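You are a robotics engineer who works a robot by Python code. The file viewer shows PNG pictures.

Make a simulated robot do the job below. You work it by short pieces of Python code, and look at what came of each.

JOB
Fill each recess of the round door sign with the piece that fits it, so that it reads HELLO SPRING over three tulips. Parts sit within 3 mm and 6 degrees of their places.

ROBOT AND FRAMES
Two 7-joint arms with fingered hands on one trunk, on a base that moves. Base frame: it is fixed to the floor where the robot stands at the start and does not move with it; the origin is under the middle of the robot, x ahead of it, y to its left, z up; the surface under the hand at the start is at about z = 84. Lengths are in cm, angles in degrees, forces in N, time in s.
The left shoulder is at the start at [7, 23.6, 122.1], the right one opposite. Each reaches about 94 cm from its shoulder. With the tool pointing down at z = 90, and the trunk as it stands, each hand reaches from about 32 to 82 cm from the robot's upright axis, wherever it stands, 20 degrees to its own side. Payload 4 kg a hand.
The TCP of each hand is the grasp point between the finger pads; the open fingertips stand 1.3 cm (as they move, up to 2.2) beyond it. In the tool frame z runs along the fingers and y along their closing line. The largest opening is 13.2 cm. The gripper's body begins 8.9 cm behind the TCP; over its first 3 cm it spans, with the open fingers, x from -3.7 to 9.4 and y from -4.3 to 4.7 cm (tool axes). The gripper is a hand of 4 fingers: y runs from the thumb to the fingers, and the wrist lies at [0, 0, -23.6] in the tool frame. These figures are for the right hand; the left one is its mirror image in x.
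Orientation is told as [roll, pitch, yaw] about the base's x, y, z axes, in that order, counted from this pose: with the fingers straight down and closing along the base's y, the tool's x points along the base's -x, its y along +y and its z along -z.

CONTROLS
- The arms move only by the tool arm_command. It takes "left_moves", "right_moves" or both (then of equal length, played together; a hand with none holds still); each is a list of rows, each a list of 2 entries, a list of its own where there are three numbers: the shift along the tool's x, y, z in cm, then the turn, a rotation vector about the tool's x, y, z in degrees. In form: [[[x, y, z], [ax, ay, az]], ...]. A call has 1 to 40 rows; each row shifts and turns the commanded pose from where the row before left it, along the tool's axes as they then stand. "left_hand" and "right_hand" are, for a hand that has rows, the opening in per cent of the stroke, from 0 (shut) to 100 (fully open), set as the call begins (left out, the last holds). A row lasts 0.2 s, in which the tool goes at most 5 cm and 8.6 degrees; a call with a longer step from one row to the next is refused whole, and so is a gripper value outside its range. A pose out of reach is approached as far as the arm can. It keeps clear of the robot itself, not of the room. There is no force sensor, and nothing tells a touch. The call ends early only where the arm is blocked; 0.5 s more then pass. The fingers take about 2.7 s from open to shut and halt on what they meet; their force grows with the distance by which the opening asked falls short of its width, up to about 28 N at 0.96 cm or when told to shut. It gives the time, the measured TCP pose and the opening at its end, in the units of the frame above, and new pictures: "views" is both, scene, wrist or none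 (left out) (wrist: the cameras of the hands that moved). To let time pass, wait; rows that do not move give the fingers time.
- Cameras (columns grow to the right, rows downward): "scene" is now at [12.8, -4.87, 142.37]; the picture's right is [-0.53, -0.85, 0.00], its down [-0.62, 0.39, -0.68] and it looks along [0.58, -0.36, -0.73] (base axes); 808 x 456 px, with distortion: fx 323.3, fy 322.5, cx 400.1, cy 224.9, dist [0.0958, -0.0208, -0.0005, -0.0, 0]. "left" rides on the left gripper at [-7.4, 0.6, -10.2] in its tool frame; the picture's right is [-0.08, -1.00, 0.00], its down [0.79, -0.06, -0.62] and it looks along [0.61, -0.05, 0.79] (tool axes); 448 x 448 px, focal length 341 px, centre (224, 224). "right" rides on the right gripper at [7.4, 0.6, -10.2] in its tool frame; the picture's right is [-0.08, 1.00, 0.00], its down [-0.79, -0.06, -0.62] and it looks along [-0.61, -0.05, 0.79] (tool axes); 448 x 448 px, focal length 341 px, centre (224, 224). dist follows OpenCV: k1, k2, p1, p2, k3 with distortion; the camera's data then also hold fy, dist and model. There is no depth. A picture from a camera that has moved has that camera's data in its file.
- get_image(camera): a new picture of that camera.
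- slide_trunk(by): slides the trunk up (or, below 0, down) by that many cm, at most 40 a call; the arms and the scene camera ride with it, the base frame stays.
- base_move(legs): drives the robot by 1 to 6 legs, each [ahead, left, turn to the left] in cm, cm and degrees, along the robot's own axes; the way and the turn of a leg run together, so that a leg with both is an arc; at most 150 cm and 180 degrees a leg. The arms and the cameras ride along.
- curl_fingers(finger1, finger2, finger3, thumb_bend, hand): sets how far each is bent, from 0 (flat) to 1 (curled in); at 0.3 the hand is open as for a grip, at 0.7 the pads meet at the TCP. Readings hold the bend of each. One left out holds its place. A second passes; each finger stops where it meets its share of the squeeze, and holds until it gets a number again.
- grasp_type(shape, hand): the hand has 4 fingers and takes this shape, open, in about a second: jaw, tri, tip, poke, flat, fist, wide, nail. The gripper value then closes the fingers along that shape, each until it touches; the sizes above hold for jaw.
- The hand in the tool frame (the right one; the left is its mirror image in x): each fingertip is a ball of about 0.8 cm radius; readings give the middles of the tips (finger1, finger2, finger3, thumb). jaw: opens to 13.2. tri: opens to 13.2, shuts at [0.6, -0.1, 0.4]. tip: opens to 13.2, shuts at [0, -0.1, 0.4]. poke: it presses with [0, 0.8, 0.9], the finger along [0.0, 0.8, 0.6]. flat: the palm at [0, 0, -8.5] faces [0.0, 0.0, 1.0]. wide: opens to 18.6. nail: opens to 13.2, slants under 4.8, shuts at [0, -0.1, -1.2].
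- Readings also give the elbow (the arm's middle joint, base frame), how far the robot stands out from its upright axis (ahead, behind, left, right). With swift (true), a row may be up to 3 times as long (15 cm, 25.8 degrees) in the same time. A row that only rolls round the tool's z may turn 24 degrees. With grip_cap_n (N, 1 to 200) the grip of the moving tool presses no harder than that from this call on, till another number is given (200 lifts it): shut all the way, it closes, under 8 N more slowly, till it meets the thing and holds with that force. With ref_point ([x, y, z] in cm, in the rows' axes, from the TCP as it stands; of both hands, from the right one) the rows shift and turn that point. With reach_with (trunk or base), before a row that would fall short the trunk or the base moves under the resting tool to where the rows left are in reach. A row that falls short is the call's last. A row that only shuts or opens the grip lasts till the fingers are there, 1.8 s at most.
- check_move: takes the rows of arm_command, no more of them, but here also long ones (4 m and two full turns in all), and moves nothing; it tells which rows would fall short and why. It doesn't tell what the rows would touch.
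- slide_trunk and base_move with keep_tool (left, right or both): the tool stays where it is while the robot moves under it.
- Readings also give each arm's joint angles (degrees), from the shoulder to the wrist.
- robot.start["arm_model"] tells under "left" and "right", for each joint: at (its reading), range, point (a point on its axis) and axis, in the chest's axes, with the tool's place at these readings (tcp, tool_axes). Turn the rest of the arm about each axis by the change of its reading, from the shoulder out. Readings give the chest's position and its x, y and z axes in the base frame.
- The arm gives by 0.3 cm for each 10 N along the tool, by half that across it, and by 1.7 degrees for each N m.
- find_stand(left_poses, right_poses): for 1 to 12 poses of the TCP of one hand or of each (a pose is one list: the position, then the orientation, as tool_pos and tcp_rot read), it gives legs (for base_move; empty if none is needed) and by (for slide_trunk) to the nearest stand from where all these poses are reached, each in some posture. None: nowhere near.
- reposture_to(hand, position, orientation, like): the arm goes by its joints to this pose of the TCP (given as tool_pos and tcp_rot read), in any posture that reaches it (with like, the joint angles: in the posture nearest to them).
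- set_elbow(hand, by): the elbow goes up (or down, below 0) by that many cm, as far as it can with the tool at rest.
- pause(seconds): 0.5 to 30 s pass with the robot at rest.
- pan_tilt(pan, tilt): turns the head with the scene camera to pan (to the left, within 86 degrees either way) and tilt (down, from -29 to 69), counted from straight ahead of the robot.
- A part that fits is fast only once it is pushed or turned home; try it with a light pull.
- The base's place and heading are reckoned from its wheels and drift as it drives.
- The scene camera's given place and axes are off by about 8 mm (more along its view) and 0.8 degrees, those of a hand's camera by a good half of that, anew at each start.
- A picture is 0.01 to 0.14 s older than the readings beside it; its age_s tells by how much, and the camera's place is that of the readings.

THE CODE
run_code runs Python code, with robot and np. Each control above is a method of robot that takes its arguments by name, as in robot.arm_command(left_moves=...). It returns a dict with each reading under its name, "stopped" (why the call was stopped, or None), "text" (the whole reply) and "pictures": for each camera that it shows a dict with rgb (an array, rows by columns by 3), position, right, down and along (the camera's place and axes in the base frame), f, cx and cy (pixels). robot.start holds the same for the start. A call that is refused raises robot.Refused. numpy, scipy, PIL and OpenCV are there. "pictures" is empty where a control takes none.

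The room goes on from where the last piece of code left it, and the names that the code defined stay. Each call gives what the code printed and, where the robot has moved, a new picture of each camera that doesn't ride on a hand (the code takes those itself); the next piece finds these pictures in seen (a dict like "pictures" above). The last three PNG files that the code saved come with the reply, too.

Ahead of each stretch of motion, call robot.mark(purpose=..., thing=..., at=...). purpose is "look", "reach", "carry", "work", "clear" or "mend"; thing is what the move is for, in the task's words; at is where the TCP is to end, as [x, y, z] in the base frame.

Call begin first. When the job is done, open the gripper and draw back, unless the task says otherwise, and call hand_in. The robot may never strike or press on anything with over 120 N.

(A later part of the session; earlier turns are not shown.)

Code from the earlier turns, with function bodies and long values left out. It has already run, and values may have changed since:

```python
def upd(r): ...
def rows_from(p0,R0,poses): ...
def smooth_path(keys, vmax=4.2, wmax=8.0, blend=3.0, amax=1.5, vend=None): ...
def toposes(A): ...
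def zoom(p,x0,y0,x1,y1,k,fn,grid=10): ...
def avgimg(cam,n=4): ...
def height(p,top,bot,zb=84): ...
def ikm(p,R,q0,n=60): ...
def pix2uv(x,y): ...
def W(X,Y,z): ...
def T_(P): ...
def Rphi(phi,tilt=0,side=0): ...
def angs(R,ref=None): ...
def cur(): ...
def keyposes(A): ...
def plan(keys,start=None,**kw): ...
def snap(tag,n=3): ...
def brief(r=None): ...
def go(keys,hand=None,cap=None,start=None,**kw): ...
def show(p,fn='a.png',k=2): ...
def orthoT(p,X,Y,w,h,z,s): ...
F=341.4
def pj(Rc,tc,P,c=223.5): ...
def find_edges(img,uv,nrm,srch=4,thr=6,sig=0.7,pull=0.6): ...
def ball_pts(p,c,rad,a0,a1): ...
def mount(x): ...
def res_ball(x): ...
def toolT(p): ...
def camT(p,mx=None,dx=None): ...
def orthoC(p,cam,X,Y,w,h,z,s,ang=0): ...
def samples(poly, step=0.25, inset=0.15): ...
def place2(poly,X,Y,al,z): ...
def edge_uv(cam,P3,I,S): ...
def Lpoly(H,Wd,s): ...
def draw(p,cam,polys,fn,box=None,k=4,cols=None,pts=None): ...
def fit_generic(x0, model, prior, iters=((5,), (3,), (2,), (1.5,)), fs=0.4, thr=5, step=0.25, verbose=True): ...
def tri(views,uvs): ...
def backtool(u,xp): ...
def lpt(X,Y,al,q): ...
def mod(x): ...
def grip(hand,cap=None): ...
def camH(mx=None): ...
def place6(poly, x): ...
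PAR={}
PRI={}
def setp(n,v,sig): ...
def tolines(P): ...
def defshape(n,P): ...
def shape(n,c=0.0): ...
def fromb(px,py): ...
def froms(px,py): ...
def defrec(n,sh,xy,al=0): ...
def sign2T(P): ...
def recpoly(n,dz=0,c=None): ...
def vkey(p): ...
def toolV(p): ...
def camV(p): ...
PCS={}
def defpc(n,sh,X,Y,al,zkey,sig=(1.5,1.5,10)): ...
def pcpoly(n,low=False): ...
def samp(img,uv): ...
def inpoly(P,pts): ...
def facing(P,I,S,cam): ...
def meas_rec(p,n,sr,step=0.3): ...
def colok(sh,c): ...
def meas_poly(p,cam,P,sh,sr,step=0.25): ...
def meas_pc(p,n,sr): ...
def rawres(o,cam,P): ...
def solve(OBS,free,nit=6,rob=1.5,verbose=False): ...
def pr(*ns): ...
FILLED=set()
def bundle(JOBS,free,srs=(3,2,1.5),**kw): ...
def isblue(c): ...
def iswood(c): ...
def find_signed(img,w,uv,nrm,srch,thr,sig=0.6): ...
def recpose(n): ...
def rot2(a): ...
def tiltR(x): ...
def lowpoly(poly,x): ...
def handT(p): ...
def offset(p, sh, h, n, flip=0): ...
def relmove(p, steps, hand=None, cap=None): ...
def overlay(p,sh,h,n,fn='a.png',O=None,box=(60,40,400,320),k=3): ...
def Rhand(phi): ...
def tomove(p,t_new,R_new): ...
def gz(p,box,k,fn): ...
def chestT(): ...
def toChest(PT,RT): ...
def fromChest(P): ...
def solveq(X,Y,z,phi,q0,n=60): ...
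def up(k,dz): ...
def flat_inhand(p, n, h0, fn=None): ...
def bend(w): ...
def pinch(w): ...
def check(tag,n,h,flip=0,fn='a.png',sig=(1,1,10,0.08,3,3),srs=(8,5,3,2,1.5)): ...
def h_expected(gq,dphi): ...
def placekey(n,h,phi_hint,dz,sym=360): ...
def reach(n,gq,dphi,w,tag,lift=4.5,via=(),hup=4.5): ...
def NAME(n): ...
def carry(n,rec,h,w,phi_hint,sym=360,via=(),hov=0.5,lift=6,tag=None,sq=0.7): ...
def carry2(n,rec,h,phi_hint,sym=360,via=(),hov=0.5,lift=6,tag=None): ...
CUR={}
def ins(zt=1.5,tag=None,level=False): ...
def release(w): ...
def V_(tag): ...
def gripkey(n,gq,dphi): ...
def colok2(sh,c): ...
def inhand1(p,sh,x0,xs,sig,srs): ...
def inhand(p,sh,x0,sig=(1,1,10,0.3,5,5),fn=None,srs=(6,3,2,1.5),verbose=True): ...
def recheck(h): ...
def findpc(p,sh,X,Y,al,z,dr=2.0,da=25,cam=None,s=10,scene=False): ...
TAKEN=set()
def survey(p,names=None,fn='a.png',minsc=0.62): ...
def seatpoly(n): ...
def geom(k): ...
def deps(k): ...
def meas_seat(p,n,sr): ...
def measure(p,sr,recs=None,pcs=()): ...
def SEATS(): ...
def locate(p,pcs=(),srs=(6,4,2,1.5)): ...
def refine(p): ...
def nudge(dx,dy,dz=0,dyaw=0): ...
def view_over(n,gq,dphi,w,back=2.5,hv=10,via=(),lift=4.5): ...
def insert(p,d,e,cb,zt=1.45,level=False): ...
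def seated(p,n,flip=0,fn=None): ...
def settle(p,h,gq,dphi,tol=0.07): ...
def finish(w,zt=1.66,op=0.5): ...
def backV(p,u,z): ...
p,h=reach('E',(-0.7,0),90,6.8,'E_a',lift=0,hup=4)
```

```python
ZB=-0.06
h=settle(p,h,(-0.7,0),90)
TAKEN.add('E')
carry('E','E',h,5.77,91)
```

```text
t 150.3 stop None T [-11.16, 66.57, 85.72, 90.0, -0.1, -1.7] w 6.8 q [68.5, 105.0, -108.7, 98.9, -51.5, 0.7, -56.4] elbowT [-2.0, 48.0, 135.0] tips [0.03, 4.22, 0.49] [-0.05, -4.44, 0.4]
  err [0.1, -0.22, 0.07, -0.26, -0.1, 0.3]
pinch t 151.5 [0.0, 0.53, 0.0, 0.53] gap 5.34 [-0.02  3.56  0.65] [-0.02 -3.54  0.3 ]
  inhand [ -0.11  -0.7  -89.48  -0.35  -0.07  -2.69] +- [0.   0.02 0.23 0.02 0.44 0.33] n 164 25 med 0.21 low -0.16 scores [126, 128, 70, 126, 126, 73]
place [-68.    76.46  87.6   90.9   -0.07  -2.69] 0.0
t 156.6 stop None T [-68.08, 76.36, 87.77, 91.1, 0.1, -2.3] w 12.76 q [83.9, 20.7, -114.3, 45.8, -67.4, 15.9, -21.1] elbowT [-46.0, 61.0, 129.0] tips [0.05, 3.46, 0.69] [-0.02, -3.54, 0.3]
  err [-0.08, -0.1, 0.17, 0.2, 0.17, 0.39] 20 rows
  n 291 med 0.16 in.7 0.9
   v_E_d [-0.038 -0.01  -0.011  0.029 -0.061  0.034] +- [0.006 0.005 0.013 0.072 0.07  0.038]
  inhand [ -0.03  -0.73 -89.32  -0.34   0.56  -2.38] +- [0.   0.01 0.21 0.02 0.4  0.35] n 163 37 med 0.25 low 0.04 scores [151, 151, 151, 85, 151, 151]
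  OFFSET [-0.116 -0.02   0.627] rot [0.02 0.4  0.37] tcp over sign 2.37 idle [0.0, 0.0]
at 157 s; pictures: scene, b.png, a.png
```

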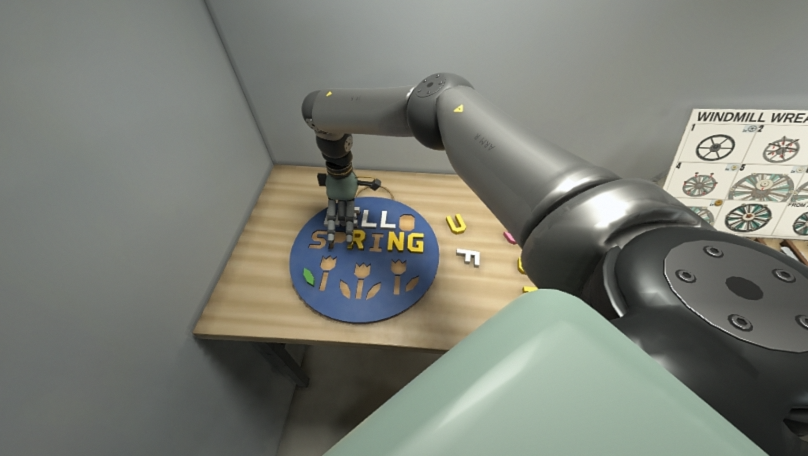

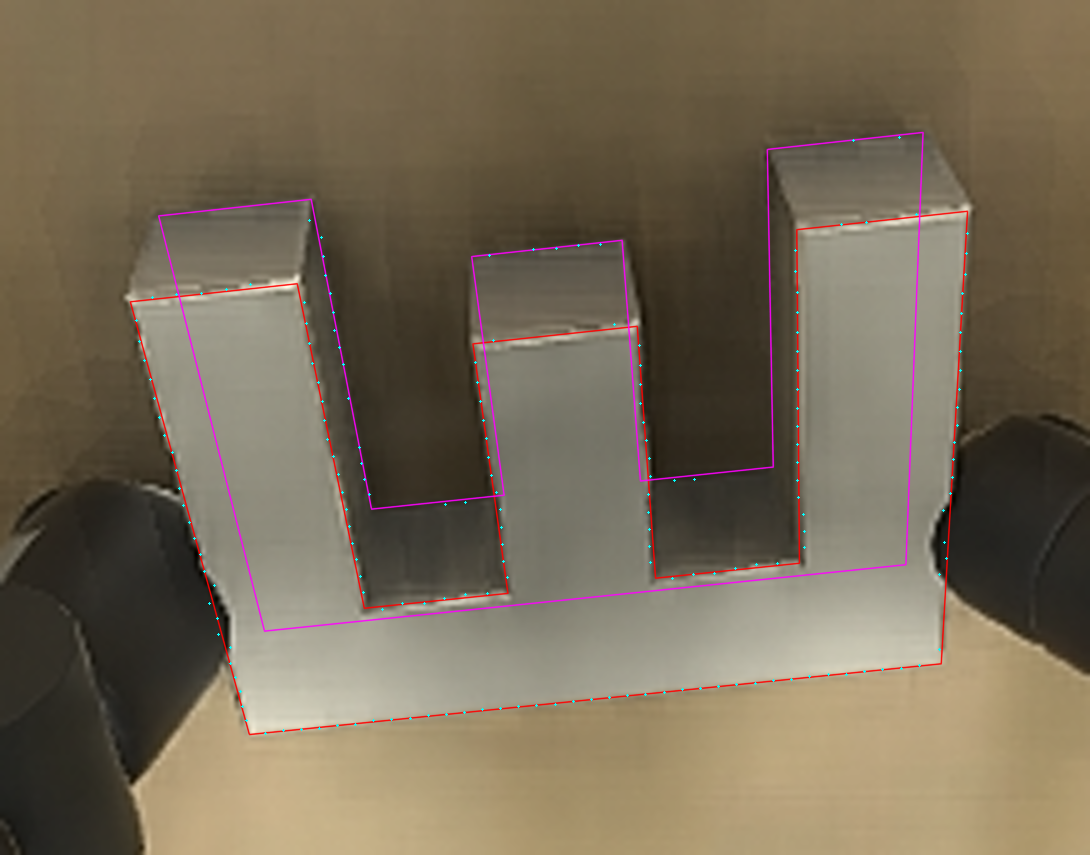

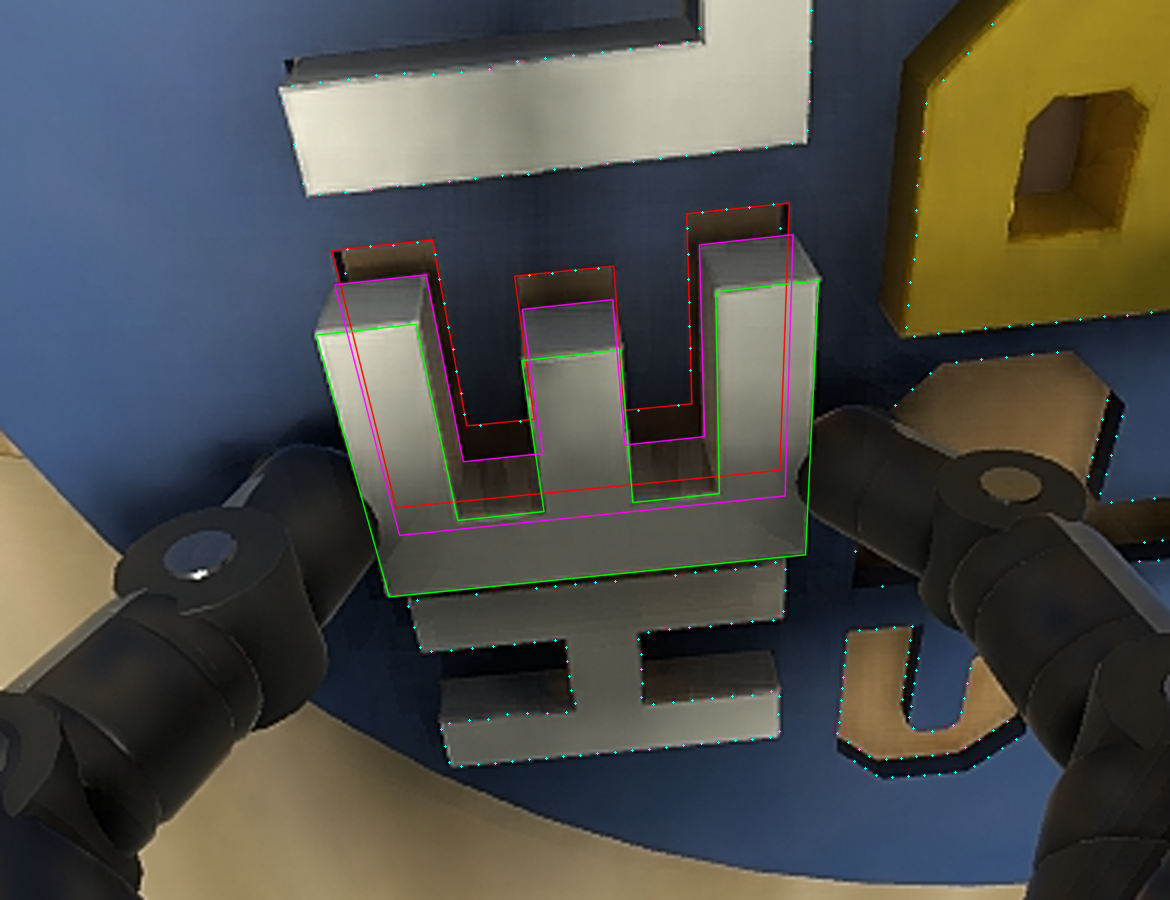

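```python
refine(CUR['p']); recheck(CUR['h'])
if finish(5.77,zt=1.52):
    view_over('P',(-1.395,-2.0),0,2.4,back=0.5)
```

```text
n 5031 med 0.1 in.7 0.97
  OFFSET [-0.112 -0.02   0.628] rot [0.01 0.41 0.35]
  hand err [-0.126 -0.113] ask [ 0.068 -0.019]
t 157.7 stop None T [-67.92, 76.32, 87.09, 90.6, 0.2, -2.1] w 12.82 q [83.0, 20.3, -114.4, 44.9, -66.8, 15.8, -20.9] elbowT [-46.0, 61.0, 129.0] tips [0.0, 3.6, 0.53] [0.03, -3.7, 0.3]
  err [0.01, -0.12, 0.34, 0.06, 0.27, 0.59]
  n 272 med 0.15 in.7 0.89
   v_E_e62 [-0.069 -0.019 -0.051 -0.073  0.005 -0.015] +- [0.008 0.005 0.014 0.068 0.073 0.038]
  inhand [ -0.03  -0.74 -89.19  -0.35   0.81  -2.31] +- [0.   0.01 0.19 0.02 0.42 0.32] n 172 33 med 0.22 low 0.07 scores [144, 144, 144, 144, 144, 144]
  OFFSET [ 0.001 -0.051 -0.172] rot [ 0.07  0.58 -0.03] tcp over sign 1.59 idle [0.0, 0.0]
  hand moved [ 0.107 -0.017 -0.783] asked [0.112 0.02 ] in-hand change [-0.01 -0.01  0.14 -0.02  0.25  0.07]
pinch t 159.0 [0.0, 0.51, 0.0, 0.5] gap 6.49 [-0.03  4.08  0.53] [ 0.01 -4.17  0.4 ]
  n 266 med 0.15 in.7 0.88
   v_E_f63 [-0.07  -0.028 -0.046 -0.053 -0.024 -0.016] +- [0.008 0.006 0.015 0.071 0.076 0.038]
  hand moved [0.001 0.044 0.005]
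  seated E dX,dY,dal,dz,rx,ry [ 0.02 -0.06  0.17 -0.02 -0.1   0.78] +- [0.01 0.   0.19 0.02 0.35 0.37] n 177 of 177 med 0.15
  SEATED
  n 5376 med 0.1 in.7 0.96
t 164.5 stop None T [5.61, 58.3, 95.78, 90.1, -0.2, -1.8] w 2.4 q [72.3, 130.6, -102.6, 95.8, -64.6, 9.2, -83.5] elbowT [2.0, 34.0, 139.0] tips [0.03, 1.98, 0.48] [-0.08, -2.18, 0.4]
  err [-0.07, -0.27, -0.02, 0.1, -0.2, 0.2] 22 rows
  find tu2 [  0.91   2.33  67.46 192.  ] shift 0.6 0.0
  find lf2 [ 0.88  8.63 67.46 26.  ] shift 1.0 0.0
  find P [ 0.81  3.98 59.77 90.  ] shift 0.8 -0.2
  find tu3 [  0.91 -25.41  49.42 102.  ] shift -0.2 -0.9
  find lf3 [ 0.19 -1.52 50.14 82.  ] shift 1.4 -0.6
  n 5843 med 0.1 in.7 0.96
   zA [85.302] +- [0.032]
   p_tu1 [-23.318  74.937  26.309] +- [0.037 0.033 0.341]
   p_S [-20.432  65.632  82.358] +- [0.037 0.032 0.27 ]
   p_tu2 [  2.395  67.412 191.766] +- [0.044 0.048 0.526]
   p_lf2 [ 8.627 67.634 26.02 ] +- [0.047 0.056 0.319]
   p_I [-21.679  56.877   0.07 ] +- [0.042 0.033 0.316]
   p_P [ 4.027 59.788 91.126] +- [0.044 0.047 0.312]
   p_tu3 [-25.293  49.539 103.918] +- [0.065 0.048 1.077]
   p_st3 [-15.087  50.235  15.813] +- [0.043 0.042 0.442]
at 165 s; pictures: scene, b.png, a.png
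```

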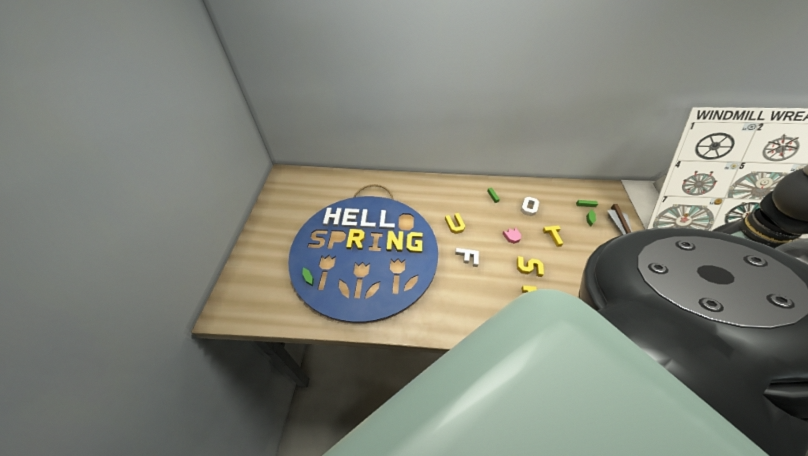

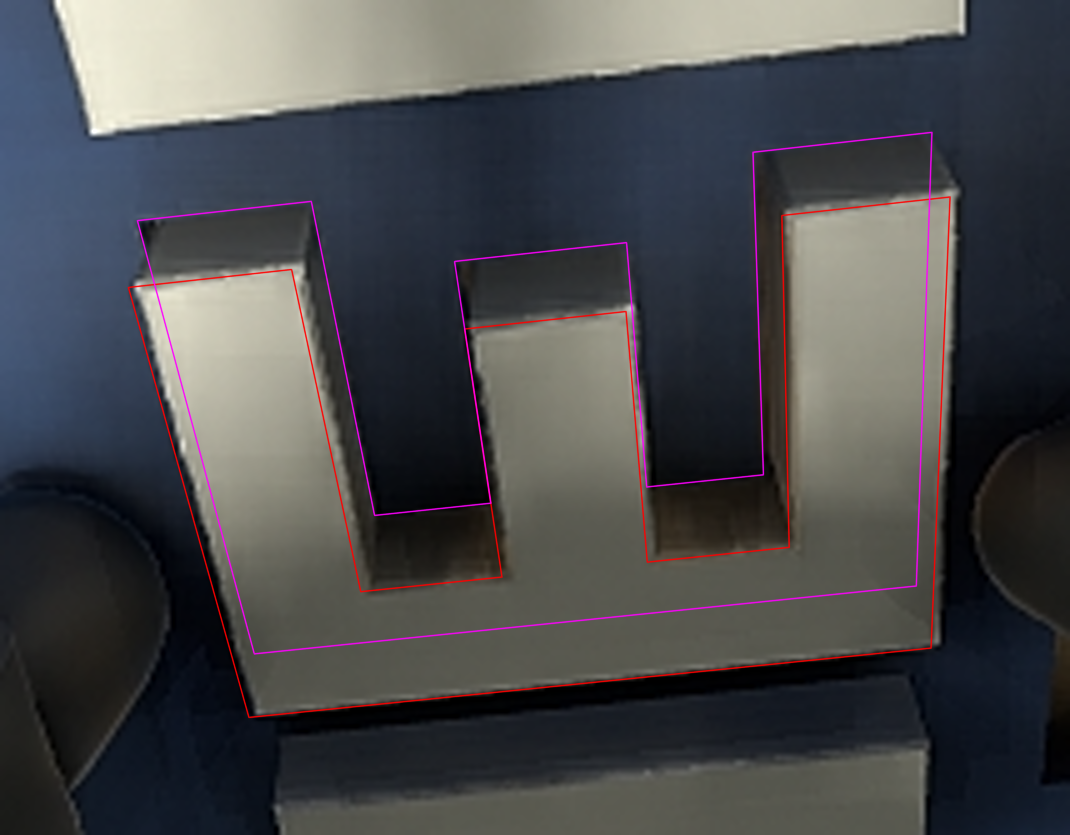

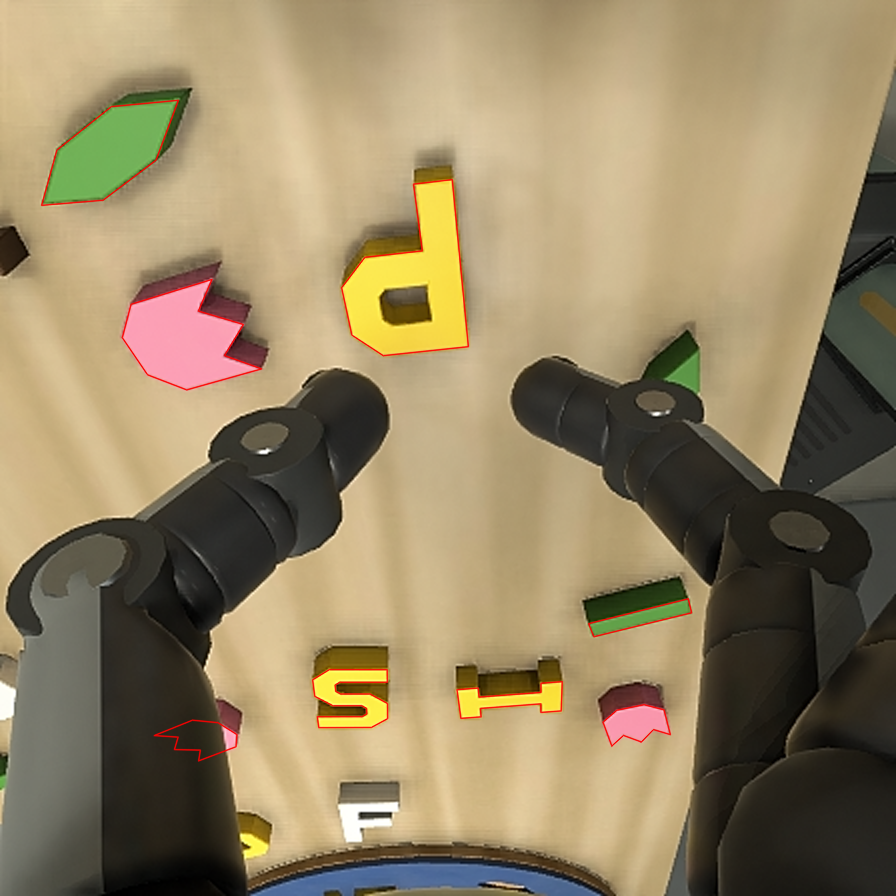

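```python
ZB=-0.05
p,h=reach('P',(-1.395,-2.05),0,2.4,'P_a',lift=0,hup=4)
```

```text
t 166.2 stop None T [6.16, 58.1, 85.68, 90.8, 0.1, -1.9] w 2.4 q [80.6, 122.8, -123.0, 87.4, -51.2, 6.8, -84.6] elbowT [2.0, 38.0, 135.0] tips [0.03, 1.98, 0.48] [-0.08, -2.18, 0.4]
  err [0.06, -0.3, -0.03, -0.33, 0.1, 0.1] 6 rows
  inhand [ 1.53  2.08  0.11 -0.25  0.23 -1.92] +- [0.01 0.04 0.21 0.05 0.38 0.38] n 92 8 med 0.2 low 0.34 scores [72, 70, 72, 30, 72, 40]
  vs expected [0.1  0.03 0.11 0.16 0.23 0.08]
at 166 s; pictures: scene, b.png, a.png
```

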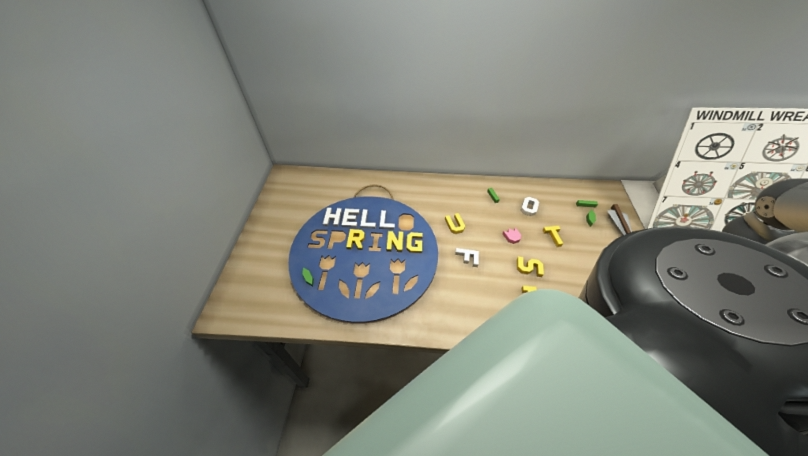

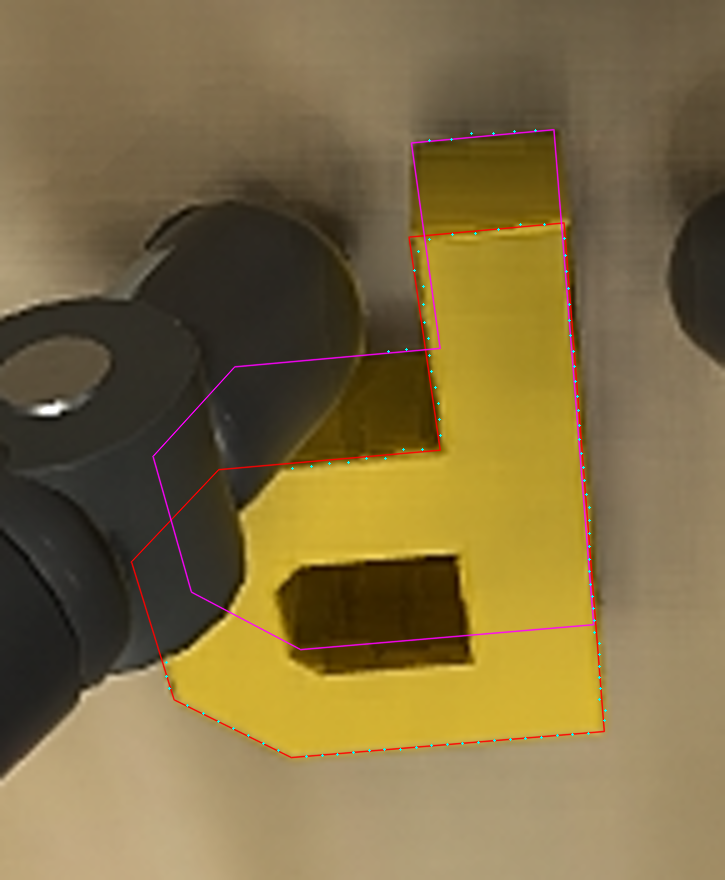

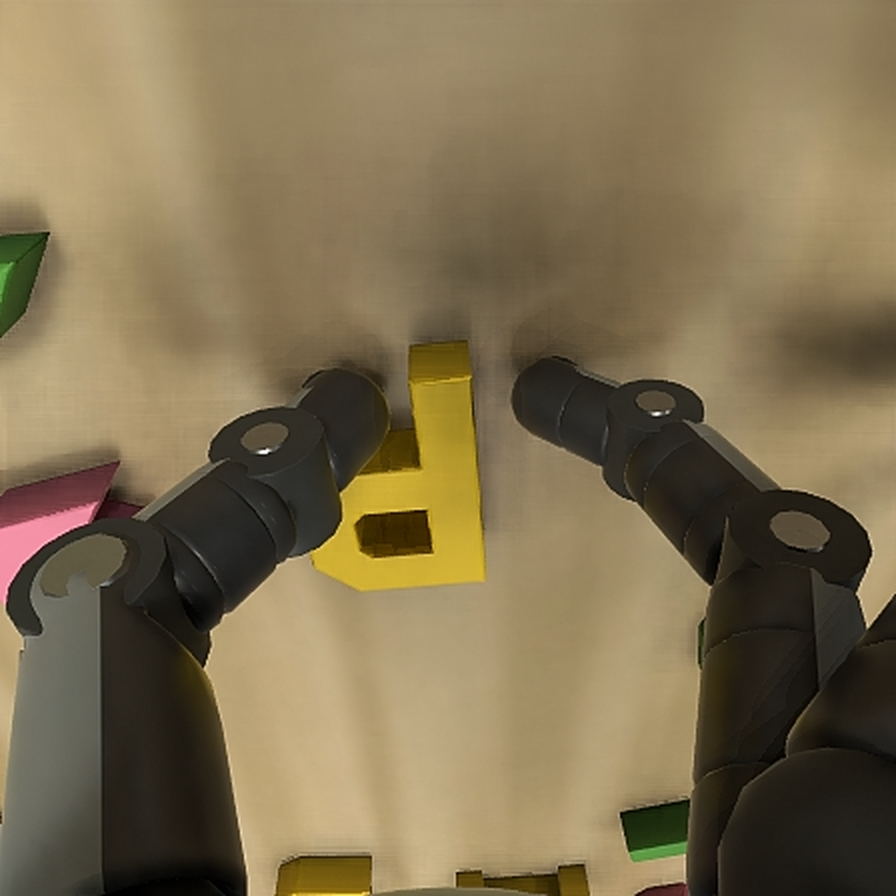

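```python
TAKEN.add('P')
carry('P','P',h,1.17,1.4,sq=0.8,hov=0.7,via=[[-30,66,92,45,0,-2]])
```

```text
pinch t 167.4 [0.01, 0.67, 0.0, 0.69] gap 0.76 [-0.03  1.19  0.63] [ 0.05 -1.33  0.39]
  inhand [ 1.33  2.1  -0.59 -0.3   0.72 -2.79] +- [0.01 0.05 0.23 0.06 0.56 0.56] n 81 6 med 0.17 low 0.21 scores [65, 59, 65, 65, 65, 65]
place [-70.92  66.95  87.86   2.02   0.72  -2.79] 0.0
t 173.2 stop None T [-70.84, 66.8, 87.97, 2.0, 0.4, -3.0] w 10.42 q [81.1, 27.2, -103.3, 71.8, -68.1, -1.7, 84.1] elbowT [-43.0, 63.0, 129.0] tips [-0.03, 1.19, 0.63] [0.05, -1.33, 0.39]
  err [0.08, -0.15, 0.11, -0.02, -0.32, -0.21] 25 rows
  n 364 med 0.14 in.7 0.95
   v_P_d [ 0.032  0.047 -0.089  0.001 -0.095 -0.03 ] +- [0.005 0.008 0.012 0.06  0.058 0.03 ]
  inhand [ 1.32  2.11 -0.61 -0.33 -1.69 -2.49] +- [0.01 0.04 0.25 0.06 0.61 0.56] n 73 6 med 0.1 low -0.01 scores [67, 67, 67, 67, 67, 67]
  OFFSET [ 0.017 -0.056  0.667] rot [-2.05  0.33  0.02] tcp over sign 2.49 idle [0.01, 0.0]
at 173 s; pictures: scene, b.png, a.png
```

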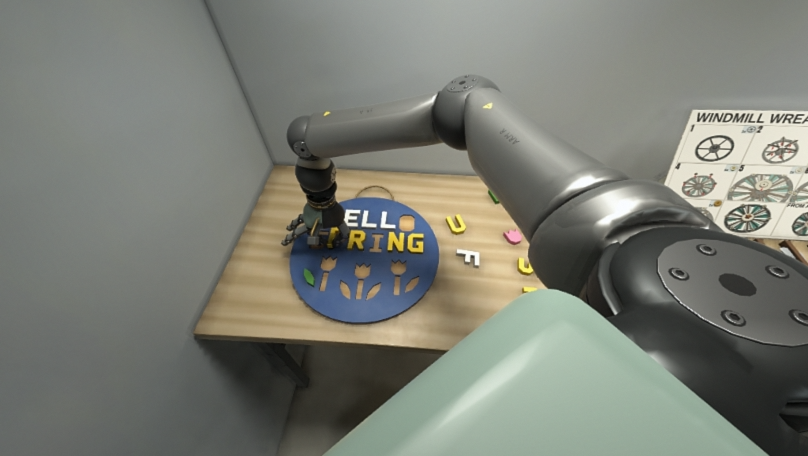

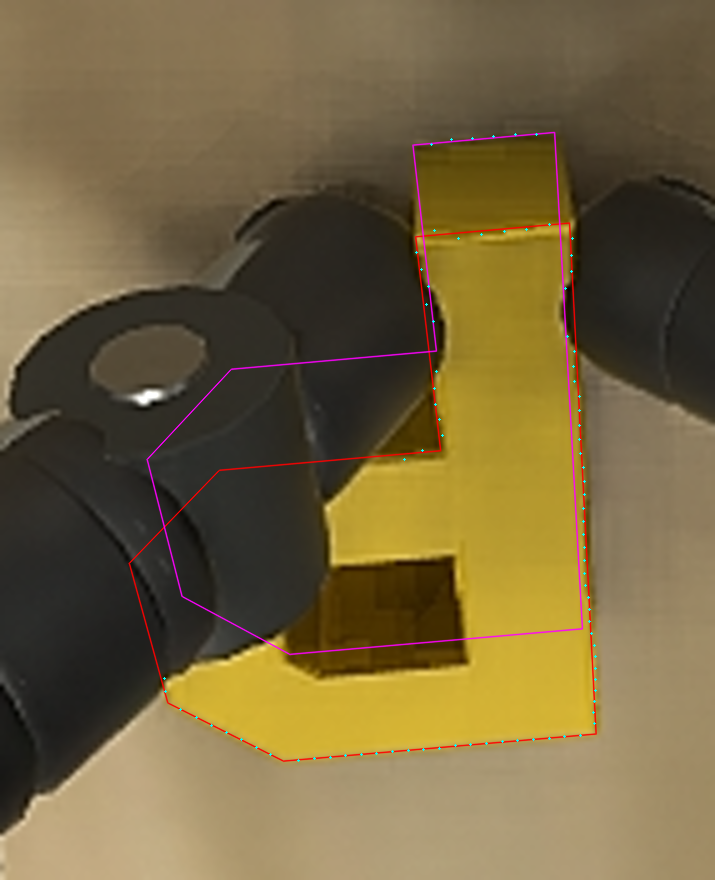

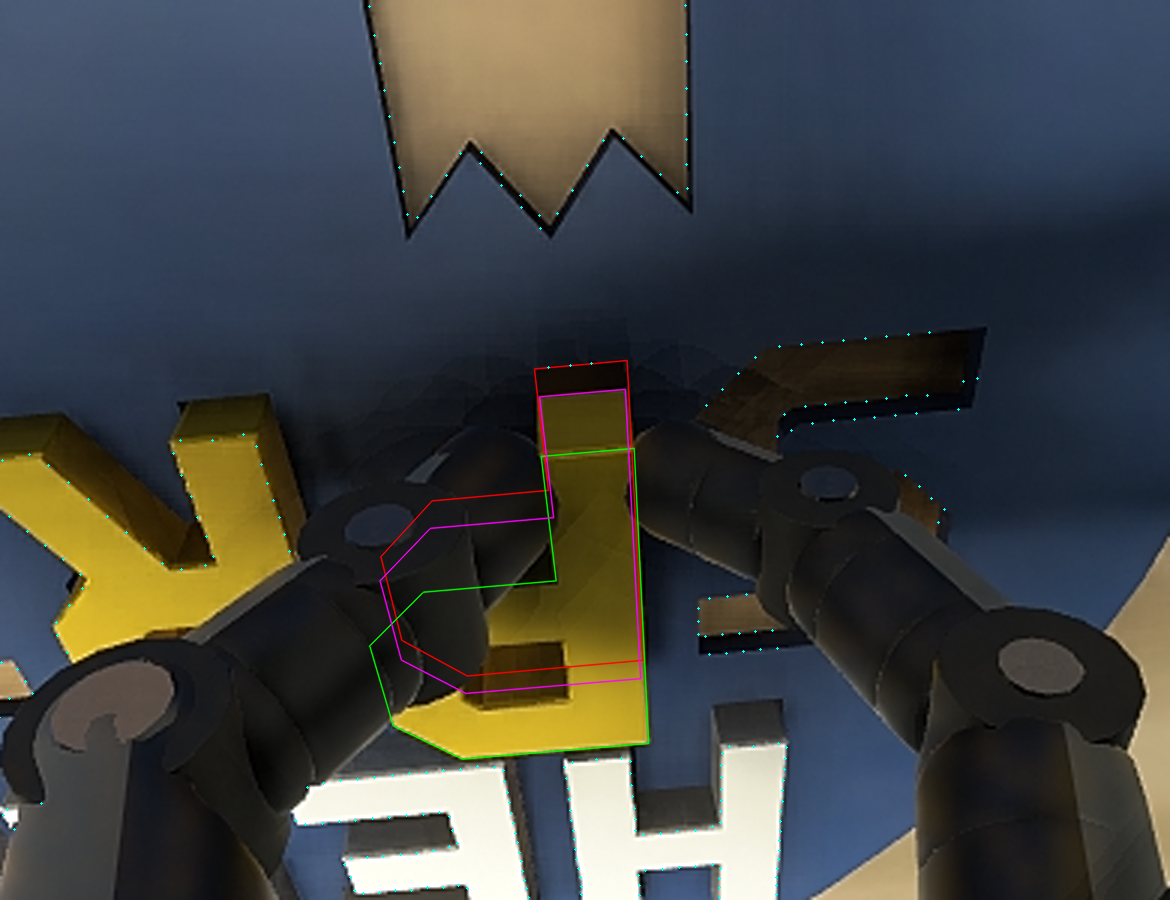

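```python
def flip180(n):
    s_=-180 if PAR['p_'+n][2]>0 else 180
    c=shape(PCS[n][0]).mean(0); PAR['p_'+n][:2]+=2*rot2(PAR['p_'+n][2])@c; PAR['p_'+n][2]+=s_; PRI['p_'+n][0][:]=PAR['p_'+n]
flip180('S')
if finish(1.17,zt=1.52,op=0.6):
    pr('p_S'); p,h=reach('S',(-0.65,0),90,7.0,'S_a')
```

```text
hand err [ 0.035 -0.021] ask [-0.005  0.049]
t 174.3 stop None T [-70.96, 66.99, 87.1, 1.9, 0.3, -3.0] w 10.45 q [80.3, 26.6, -103.5, 70.6, -67.4, -1.8, 83.5] elbowT [-43.0, 62.0, 128.0] tips [0.0, 1.33, 0.59] [0.05, -1.33, 0.39]
  err [-0.04, 0.0, 0.21, -0.12, -0.42, -0.21]
  n 343 med 0.16 in.7 0.95
   v_P_e68 [ 0.027 -0.058 -0.031 -0.046 -0.109  0.05 ] +- [0.004 0.009 0.013 0.065 0.057 0.03 ]
  inhand [ 1.29  2.14 -0.82 -0.33 -1.24 -4.35] +- [0.01 0.04 0.24 0.05 0.53 0.57] n 80 6 med 0.12 low -0.03 scores [68, 68, 68, 68, 68, 68]
  OFFSET [-0.004 -0.009 -0.154] rot [-1.48 -1.55 -0.24] tcp over sign 1.67 idle [0.01, 0.0]
  hand moved [-0.035  0.006 -0.82 ] asked [-0.017  0.056] in-hand change [-0.03  0.03 -0.21 -0.01  0.45 -1.85]
pinch t 175.3 [0.01, 0.64, 0.0, 0.6] gap 2.73 [0.01 1.7  0.59] [-0.07 -2.79  0.4 ]
  n 341 med 0.14 in.7 0.95
   v_P_f69 [ 0.075 -0.024 -0.077 -0.071 -0.067 -0.053] +- [0.005 0.009 0.014 0.065 0.069 0.031]
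  hand moved [ 0.038 -0.     0.078]
  seated P dX,dY,dal,dz,rx,ry [-0.01 -0.01  0.45  0.02 -0.76  0.21] +- [0.01 0.04 0.21 0.04 0.43 0.52] n 106 of 109 med 0.13
  SEATED
  n 6247 med 0.1 in.7 0.96
   p_S [-20.434  65.632 -97.642] +- [0.037 0.031 0.27 ]
t 179.6 stop None T [-20.33, 66.11, 85.65, -7.7, -0.3, -2.2] w 6.95 q [76.1, 101.3, -112.4, 108.3, -52.7, -7.0, 52.3] elbowT [-3.0, 49.0, 134.0] tips [0.08, 4.18, 0.63] [0.05, -4.42, 0.31]
  err [0.05, -0.17, -0.06, -0.06, -0.3, -0.2] 17 rows
  inhand [  0.08  -0.54 -89.74  -0.36  -0.02  -1.69] +- [0.01 0.01 0.23 0.02 0.32 0.3 ] n 137 45 med 0.28 low 0.07 scores [133, 133, 133, 133, 133, 134]
  vs expected [ 0.05  0.11  0.26  0.1  -0.02  0.31]
at 180 s; pictures: scene, b.png, a.png
```

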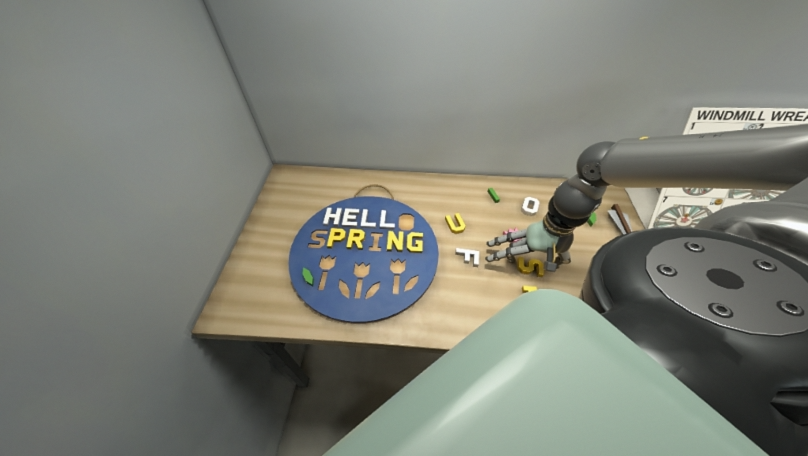

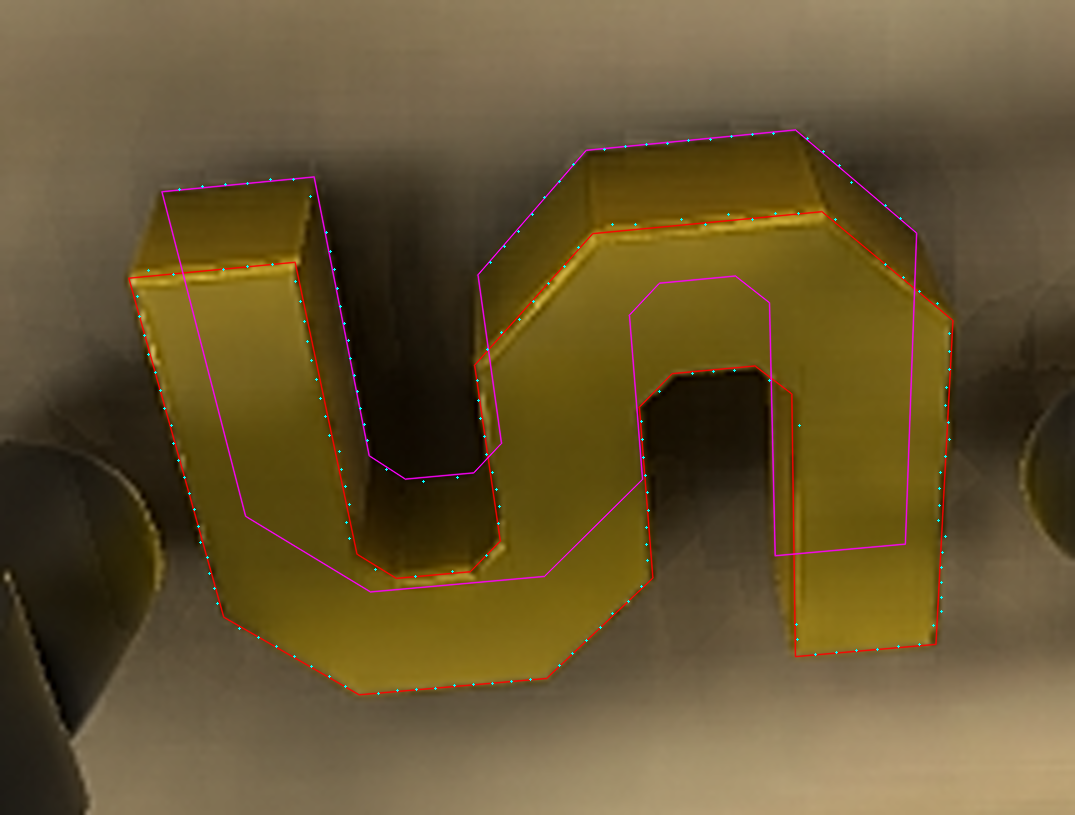

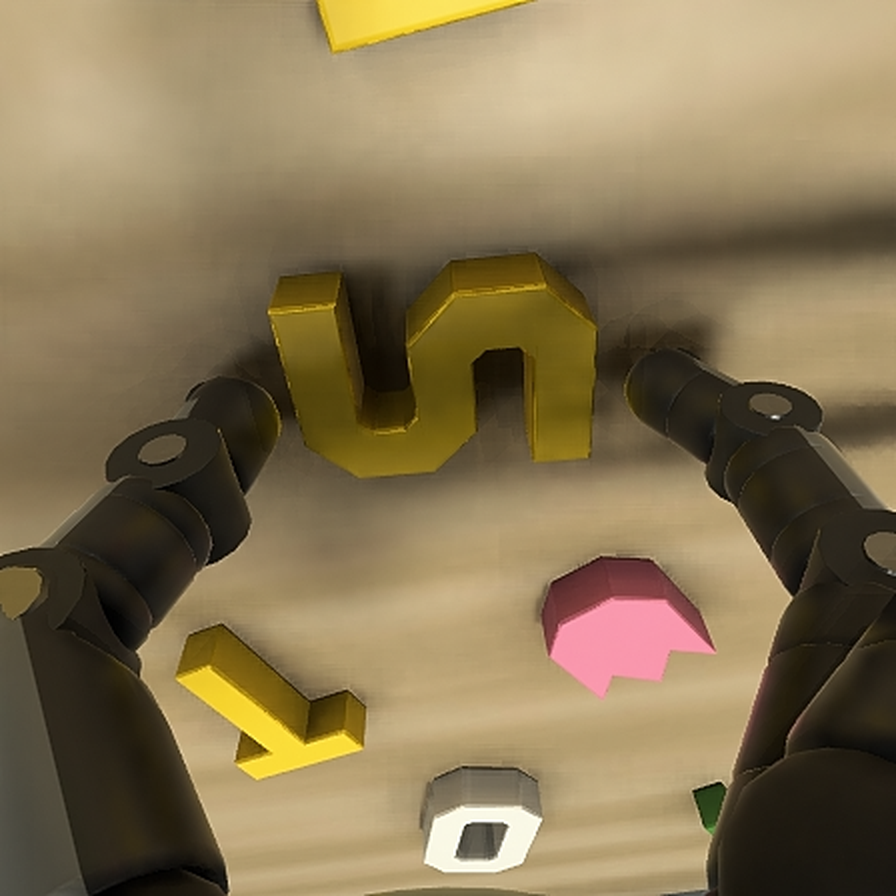

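```python
ZB=0.0
survey(p,names=['S','tu1','O'],fn='o.png')
TAKEN.add('S')
carry('S','S',h,5.77,91)
```

```text
find O [  0.72 -17.2   85.92 -20.  ] shift 0.0 0.4
  n 6455 med 0.11 in.7 0.96
   zA [85.31] +- [0.03]
   p_S [-20.417  65.628 -97.676] +- [0.033 0.029 0.181]
   p_tu1 [-23.322  74.931  26.071] +- [0.033 0.03  0.28 ]
   p_O [-17.237  85.981 -18.982] +- [0.042 0.067 0.604]
pinch t 180.8 [0.01, 0.53, 0.0, 0.54] gap 5.39 [-0.06  3.57  0.55] [-0.05 -3.58  0.31]
  inhand [ -0.09  -0.52 -89.65  -0.27   0.5   -1.15] +- [0.01 0.01 0.22 0.02 0.4  0.32] n 126 54 med 0.2 low 0.21 scores [144, 133, 45, 144, 144, 144]
place [-75.3   69.03  87.54  91.07   0.5   -1.15] 0.0
t 185.6 stop None T [-75.15, 69.11, 87.69, 90.8, 0.7, -1.0] w 12.71 q [84.1, 12.6, -114.0, 50.1, -67.2, 12.1, -8.9] elbowT [-51.0, 59.0, 129.0] tips [-0.06, 3.57, 0.55] [-0.05, -3.58, 0.31]
  err [0.15, 0.08, 0.15, -0.27, 0.2, 0.15] 19 rows
  n 165 med 0.18 in.7 0.87
   v_S_d [ 0.017 -0.069 -0.074  0.007 -0.068  0.032] +- [0.006 0.006 0.013 0.089 0.114 0.046]
  inhand [ -0.08  -0.5  -89.34  -0.3    0.99  -1.01] +- [0.01 0.01 0.25 0.02 0.39 0.35] n 142 36 med 0.21 low 0.02 scores [131, 131, 131, 131, 131, 131]
  OFFSET [ 0.084 -0.031  0.536] rot [0.05 0.28 0.08] tcp over sign 2.25 idle [0.01, 0.0]
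at 186 s; pictures: scene, o.png, b.png, a.png
```

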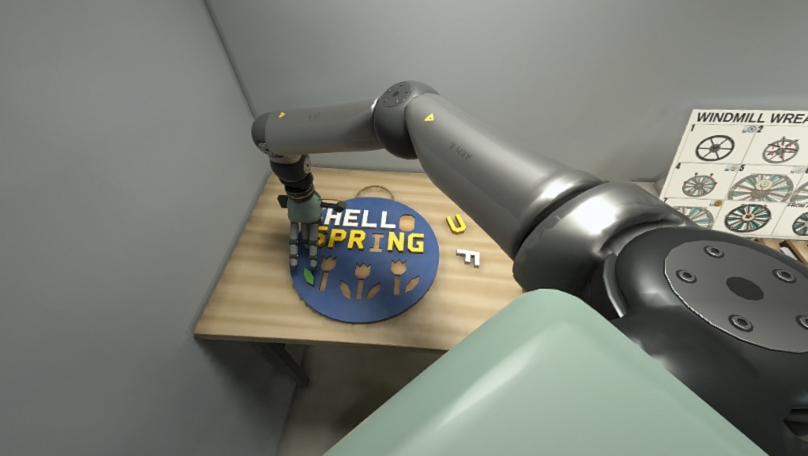

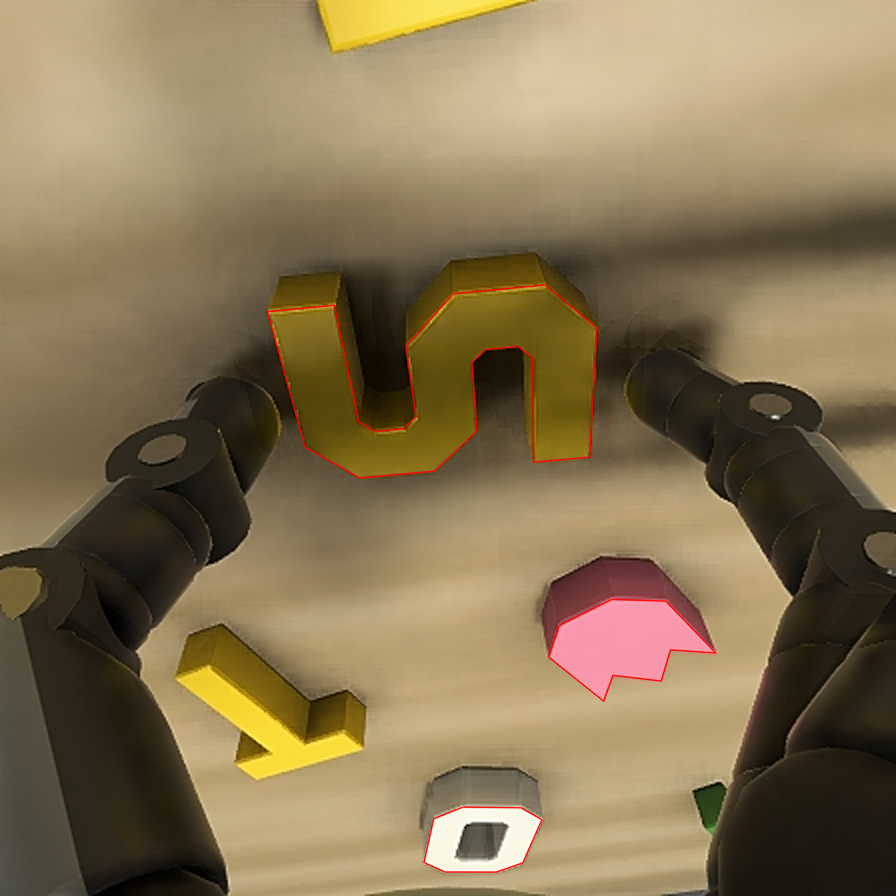

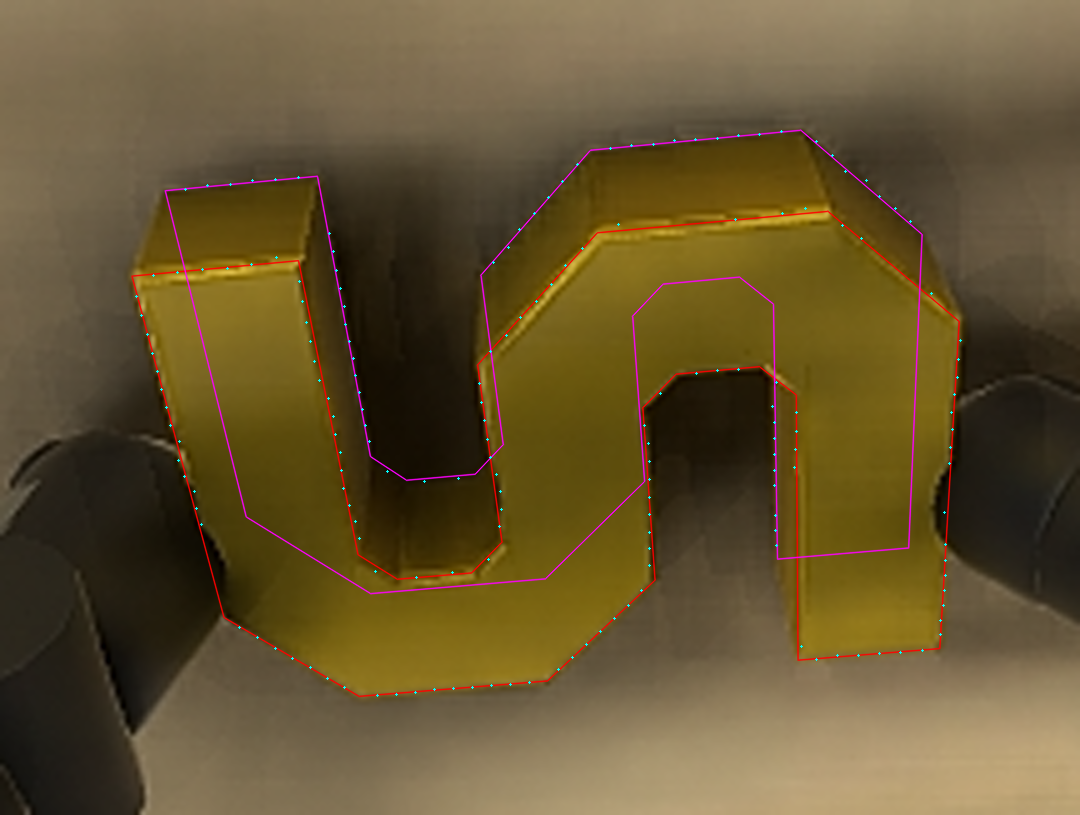

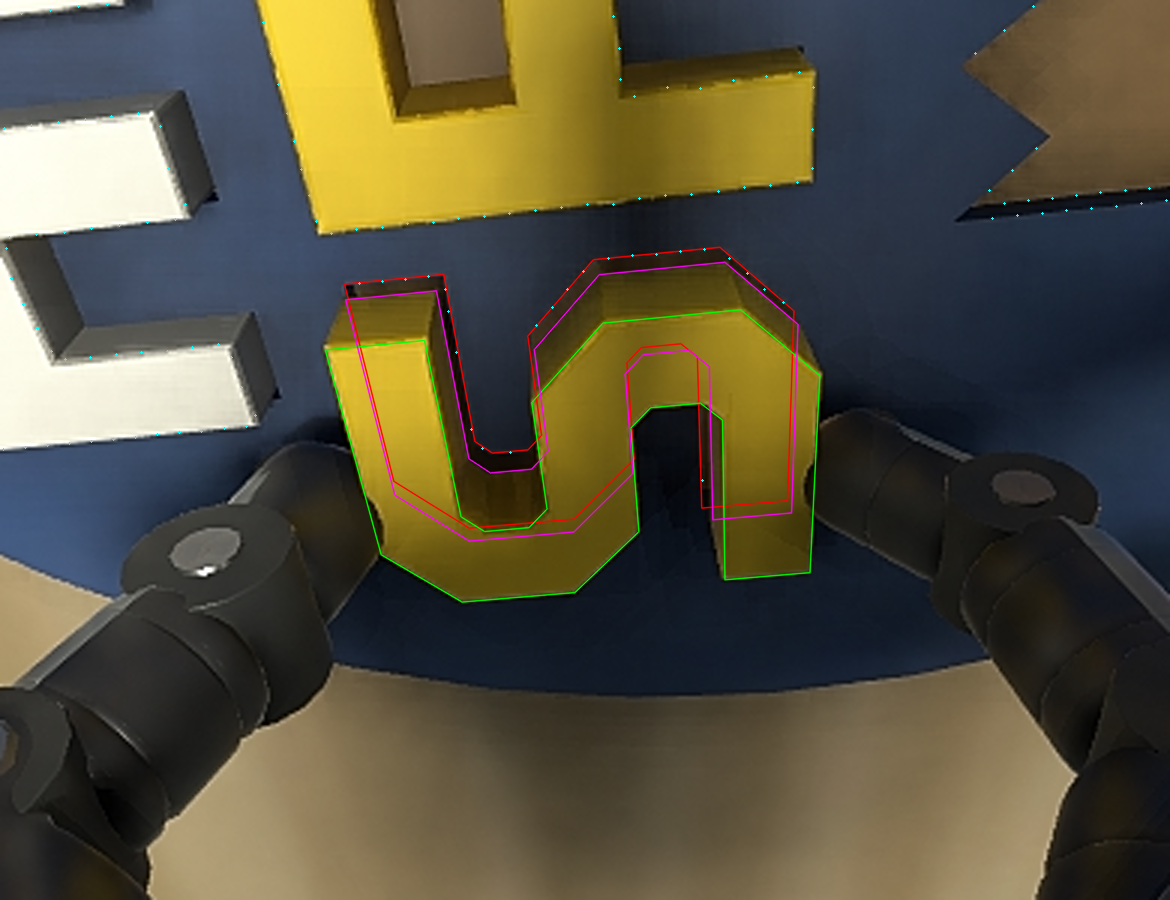

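```python
import inspect
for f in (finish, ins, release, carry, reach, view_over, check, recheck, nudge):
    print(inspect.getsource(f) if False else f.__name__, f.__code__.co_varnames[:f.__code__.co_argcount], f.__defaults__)
print(CUR.keys())
refine(CUR['p']); recheck(CUR['h'])
```

```text
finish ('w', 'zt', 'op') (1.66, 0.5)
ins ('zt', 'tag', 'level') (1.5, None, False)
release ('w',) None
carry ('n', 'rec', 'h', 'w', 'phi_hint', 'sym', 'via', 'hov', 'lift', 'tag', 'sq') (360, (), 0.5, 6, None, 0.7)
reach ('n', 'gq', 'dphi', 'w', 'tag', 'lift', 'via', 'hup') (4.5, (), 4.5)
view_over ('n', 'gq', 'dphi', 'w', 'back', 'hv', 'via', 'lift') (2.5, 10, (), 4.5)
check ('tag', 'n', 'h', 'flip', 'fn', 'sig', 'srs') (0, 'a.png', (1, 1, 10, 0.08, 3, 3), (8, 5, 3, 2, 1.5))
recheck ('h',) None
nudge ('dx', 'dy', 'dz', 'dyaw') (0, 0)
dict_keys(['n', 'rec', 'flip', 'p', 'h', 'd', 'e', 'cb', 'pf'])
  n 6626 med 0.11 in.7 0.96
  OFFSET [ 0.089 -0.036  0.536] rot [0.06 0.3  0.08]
at 186 s; pictures: none, as the robot has not moved
```

```python
print(finish(5.77, zt=1.52)); print(FILLED)
```

```text
hand err [ 0.117 -0.034] ask [-0.048  0.024]
t 186.7 stop None T [-75.3, 69.06, 86.89, 90.8, 0.7, -0.9] w 12.71 q [83.3, 11.7, -114.4, 48.4, -66.6, 12.4, -9.4] elbowT [-51.0, 58.0, 129.0] tips [-0.06, 3.71, 0.54] [-0.05, -3.58, 0.31]
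  err [0.05, 0.01, 0.08, -0.27, 0.2, 0.25]
  n 158 med 0.2 in.7 0.9
   v_S_e73 [ 0.008 -0.063 -0.042  0.05  -0.046  0.077] +- [0.006 0.005 0.014 0.094 0.114 0.046]
  inhand [ -0.1   -0.52 -89.7   -0.4    1.61  -2.82] +- [0.01 0.01 0.26 0.02 0.41 0.39] n 151 45 med 0.26 low 0.47 scores [124, 124, 124, 124, 124, 124]
  OFFSET [-0.039  0.016 -0.241] rot [ 1.92  0.93 -0.23] tcp over sign 1.57 idle [0.01, 0.0]
  hand moved [-0.135  0.023 -0.678] asked [-0.089  0.036] in-hand change [-0.02 -0.02 -0.36 -0.1   0.62 -1.81]
pinch t 188.1 [0.01, 0.5, 0.0, 0.54] gap 6.01 [0.02 4.11 0.77] [-0.01 -3.66  0.38]
  n 152 med 0.15 in.7 0.9
   v_S_f74 [-0.022 -0.01   0.01  -0.002 -0.012  0.084] +- [0.006 0.005 0.013 0.091 0.115 0.046]
  hand moved [0.054 0.047 0.073]
  seated S dX,dY,dal,dz,rx,ry [-0.02 -0.07  0.38 -0.02  0.    0.42] +- [0.02 0.01 0.29 0.02 0.42 0.43] n 149 of 153 med 0.23
  SEATED
  n 6836 med 0.11 in.7 0.95
True
{'L1', 'L2', 'P', 'R', 'H', 'F1', 'S', 'G', 'E', 'N'}
at 188 s; pictures: scene, b.png, a.png
```

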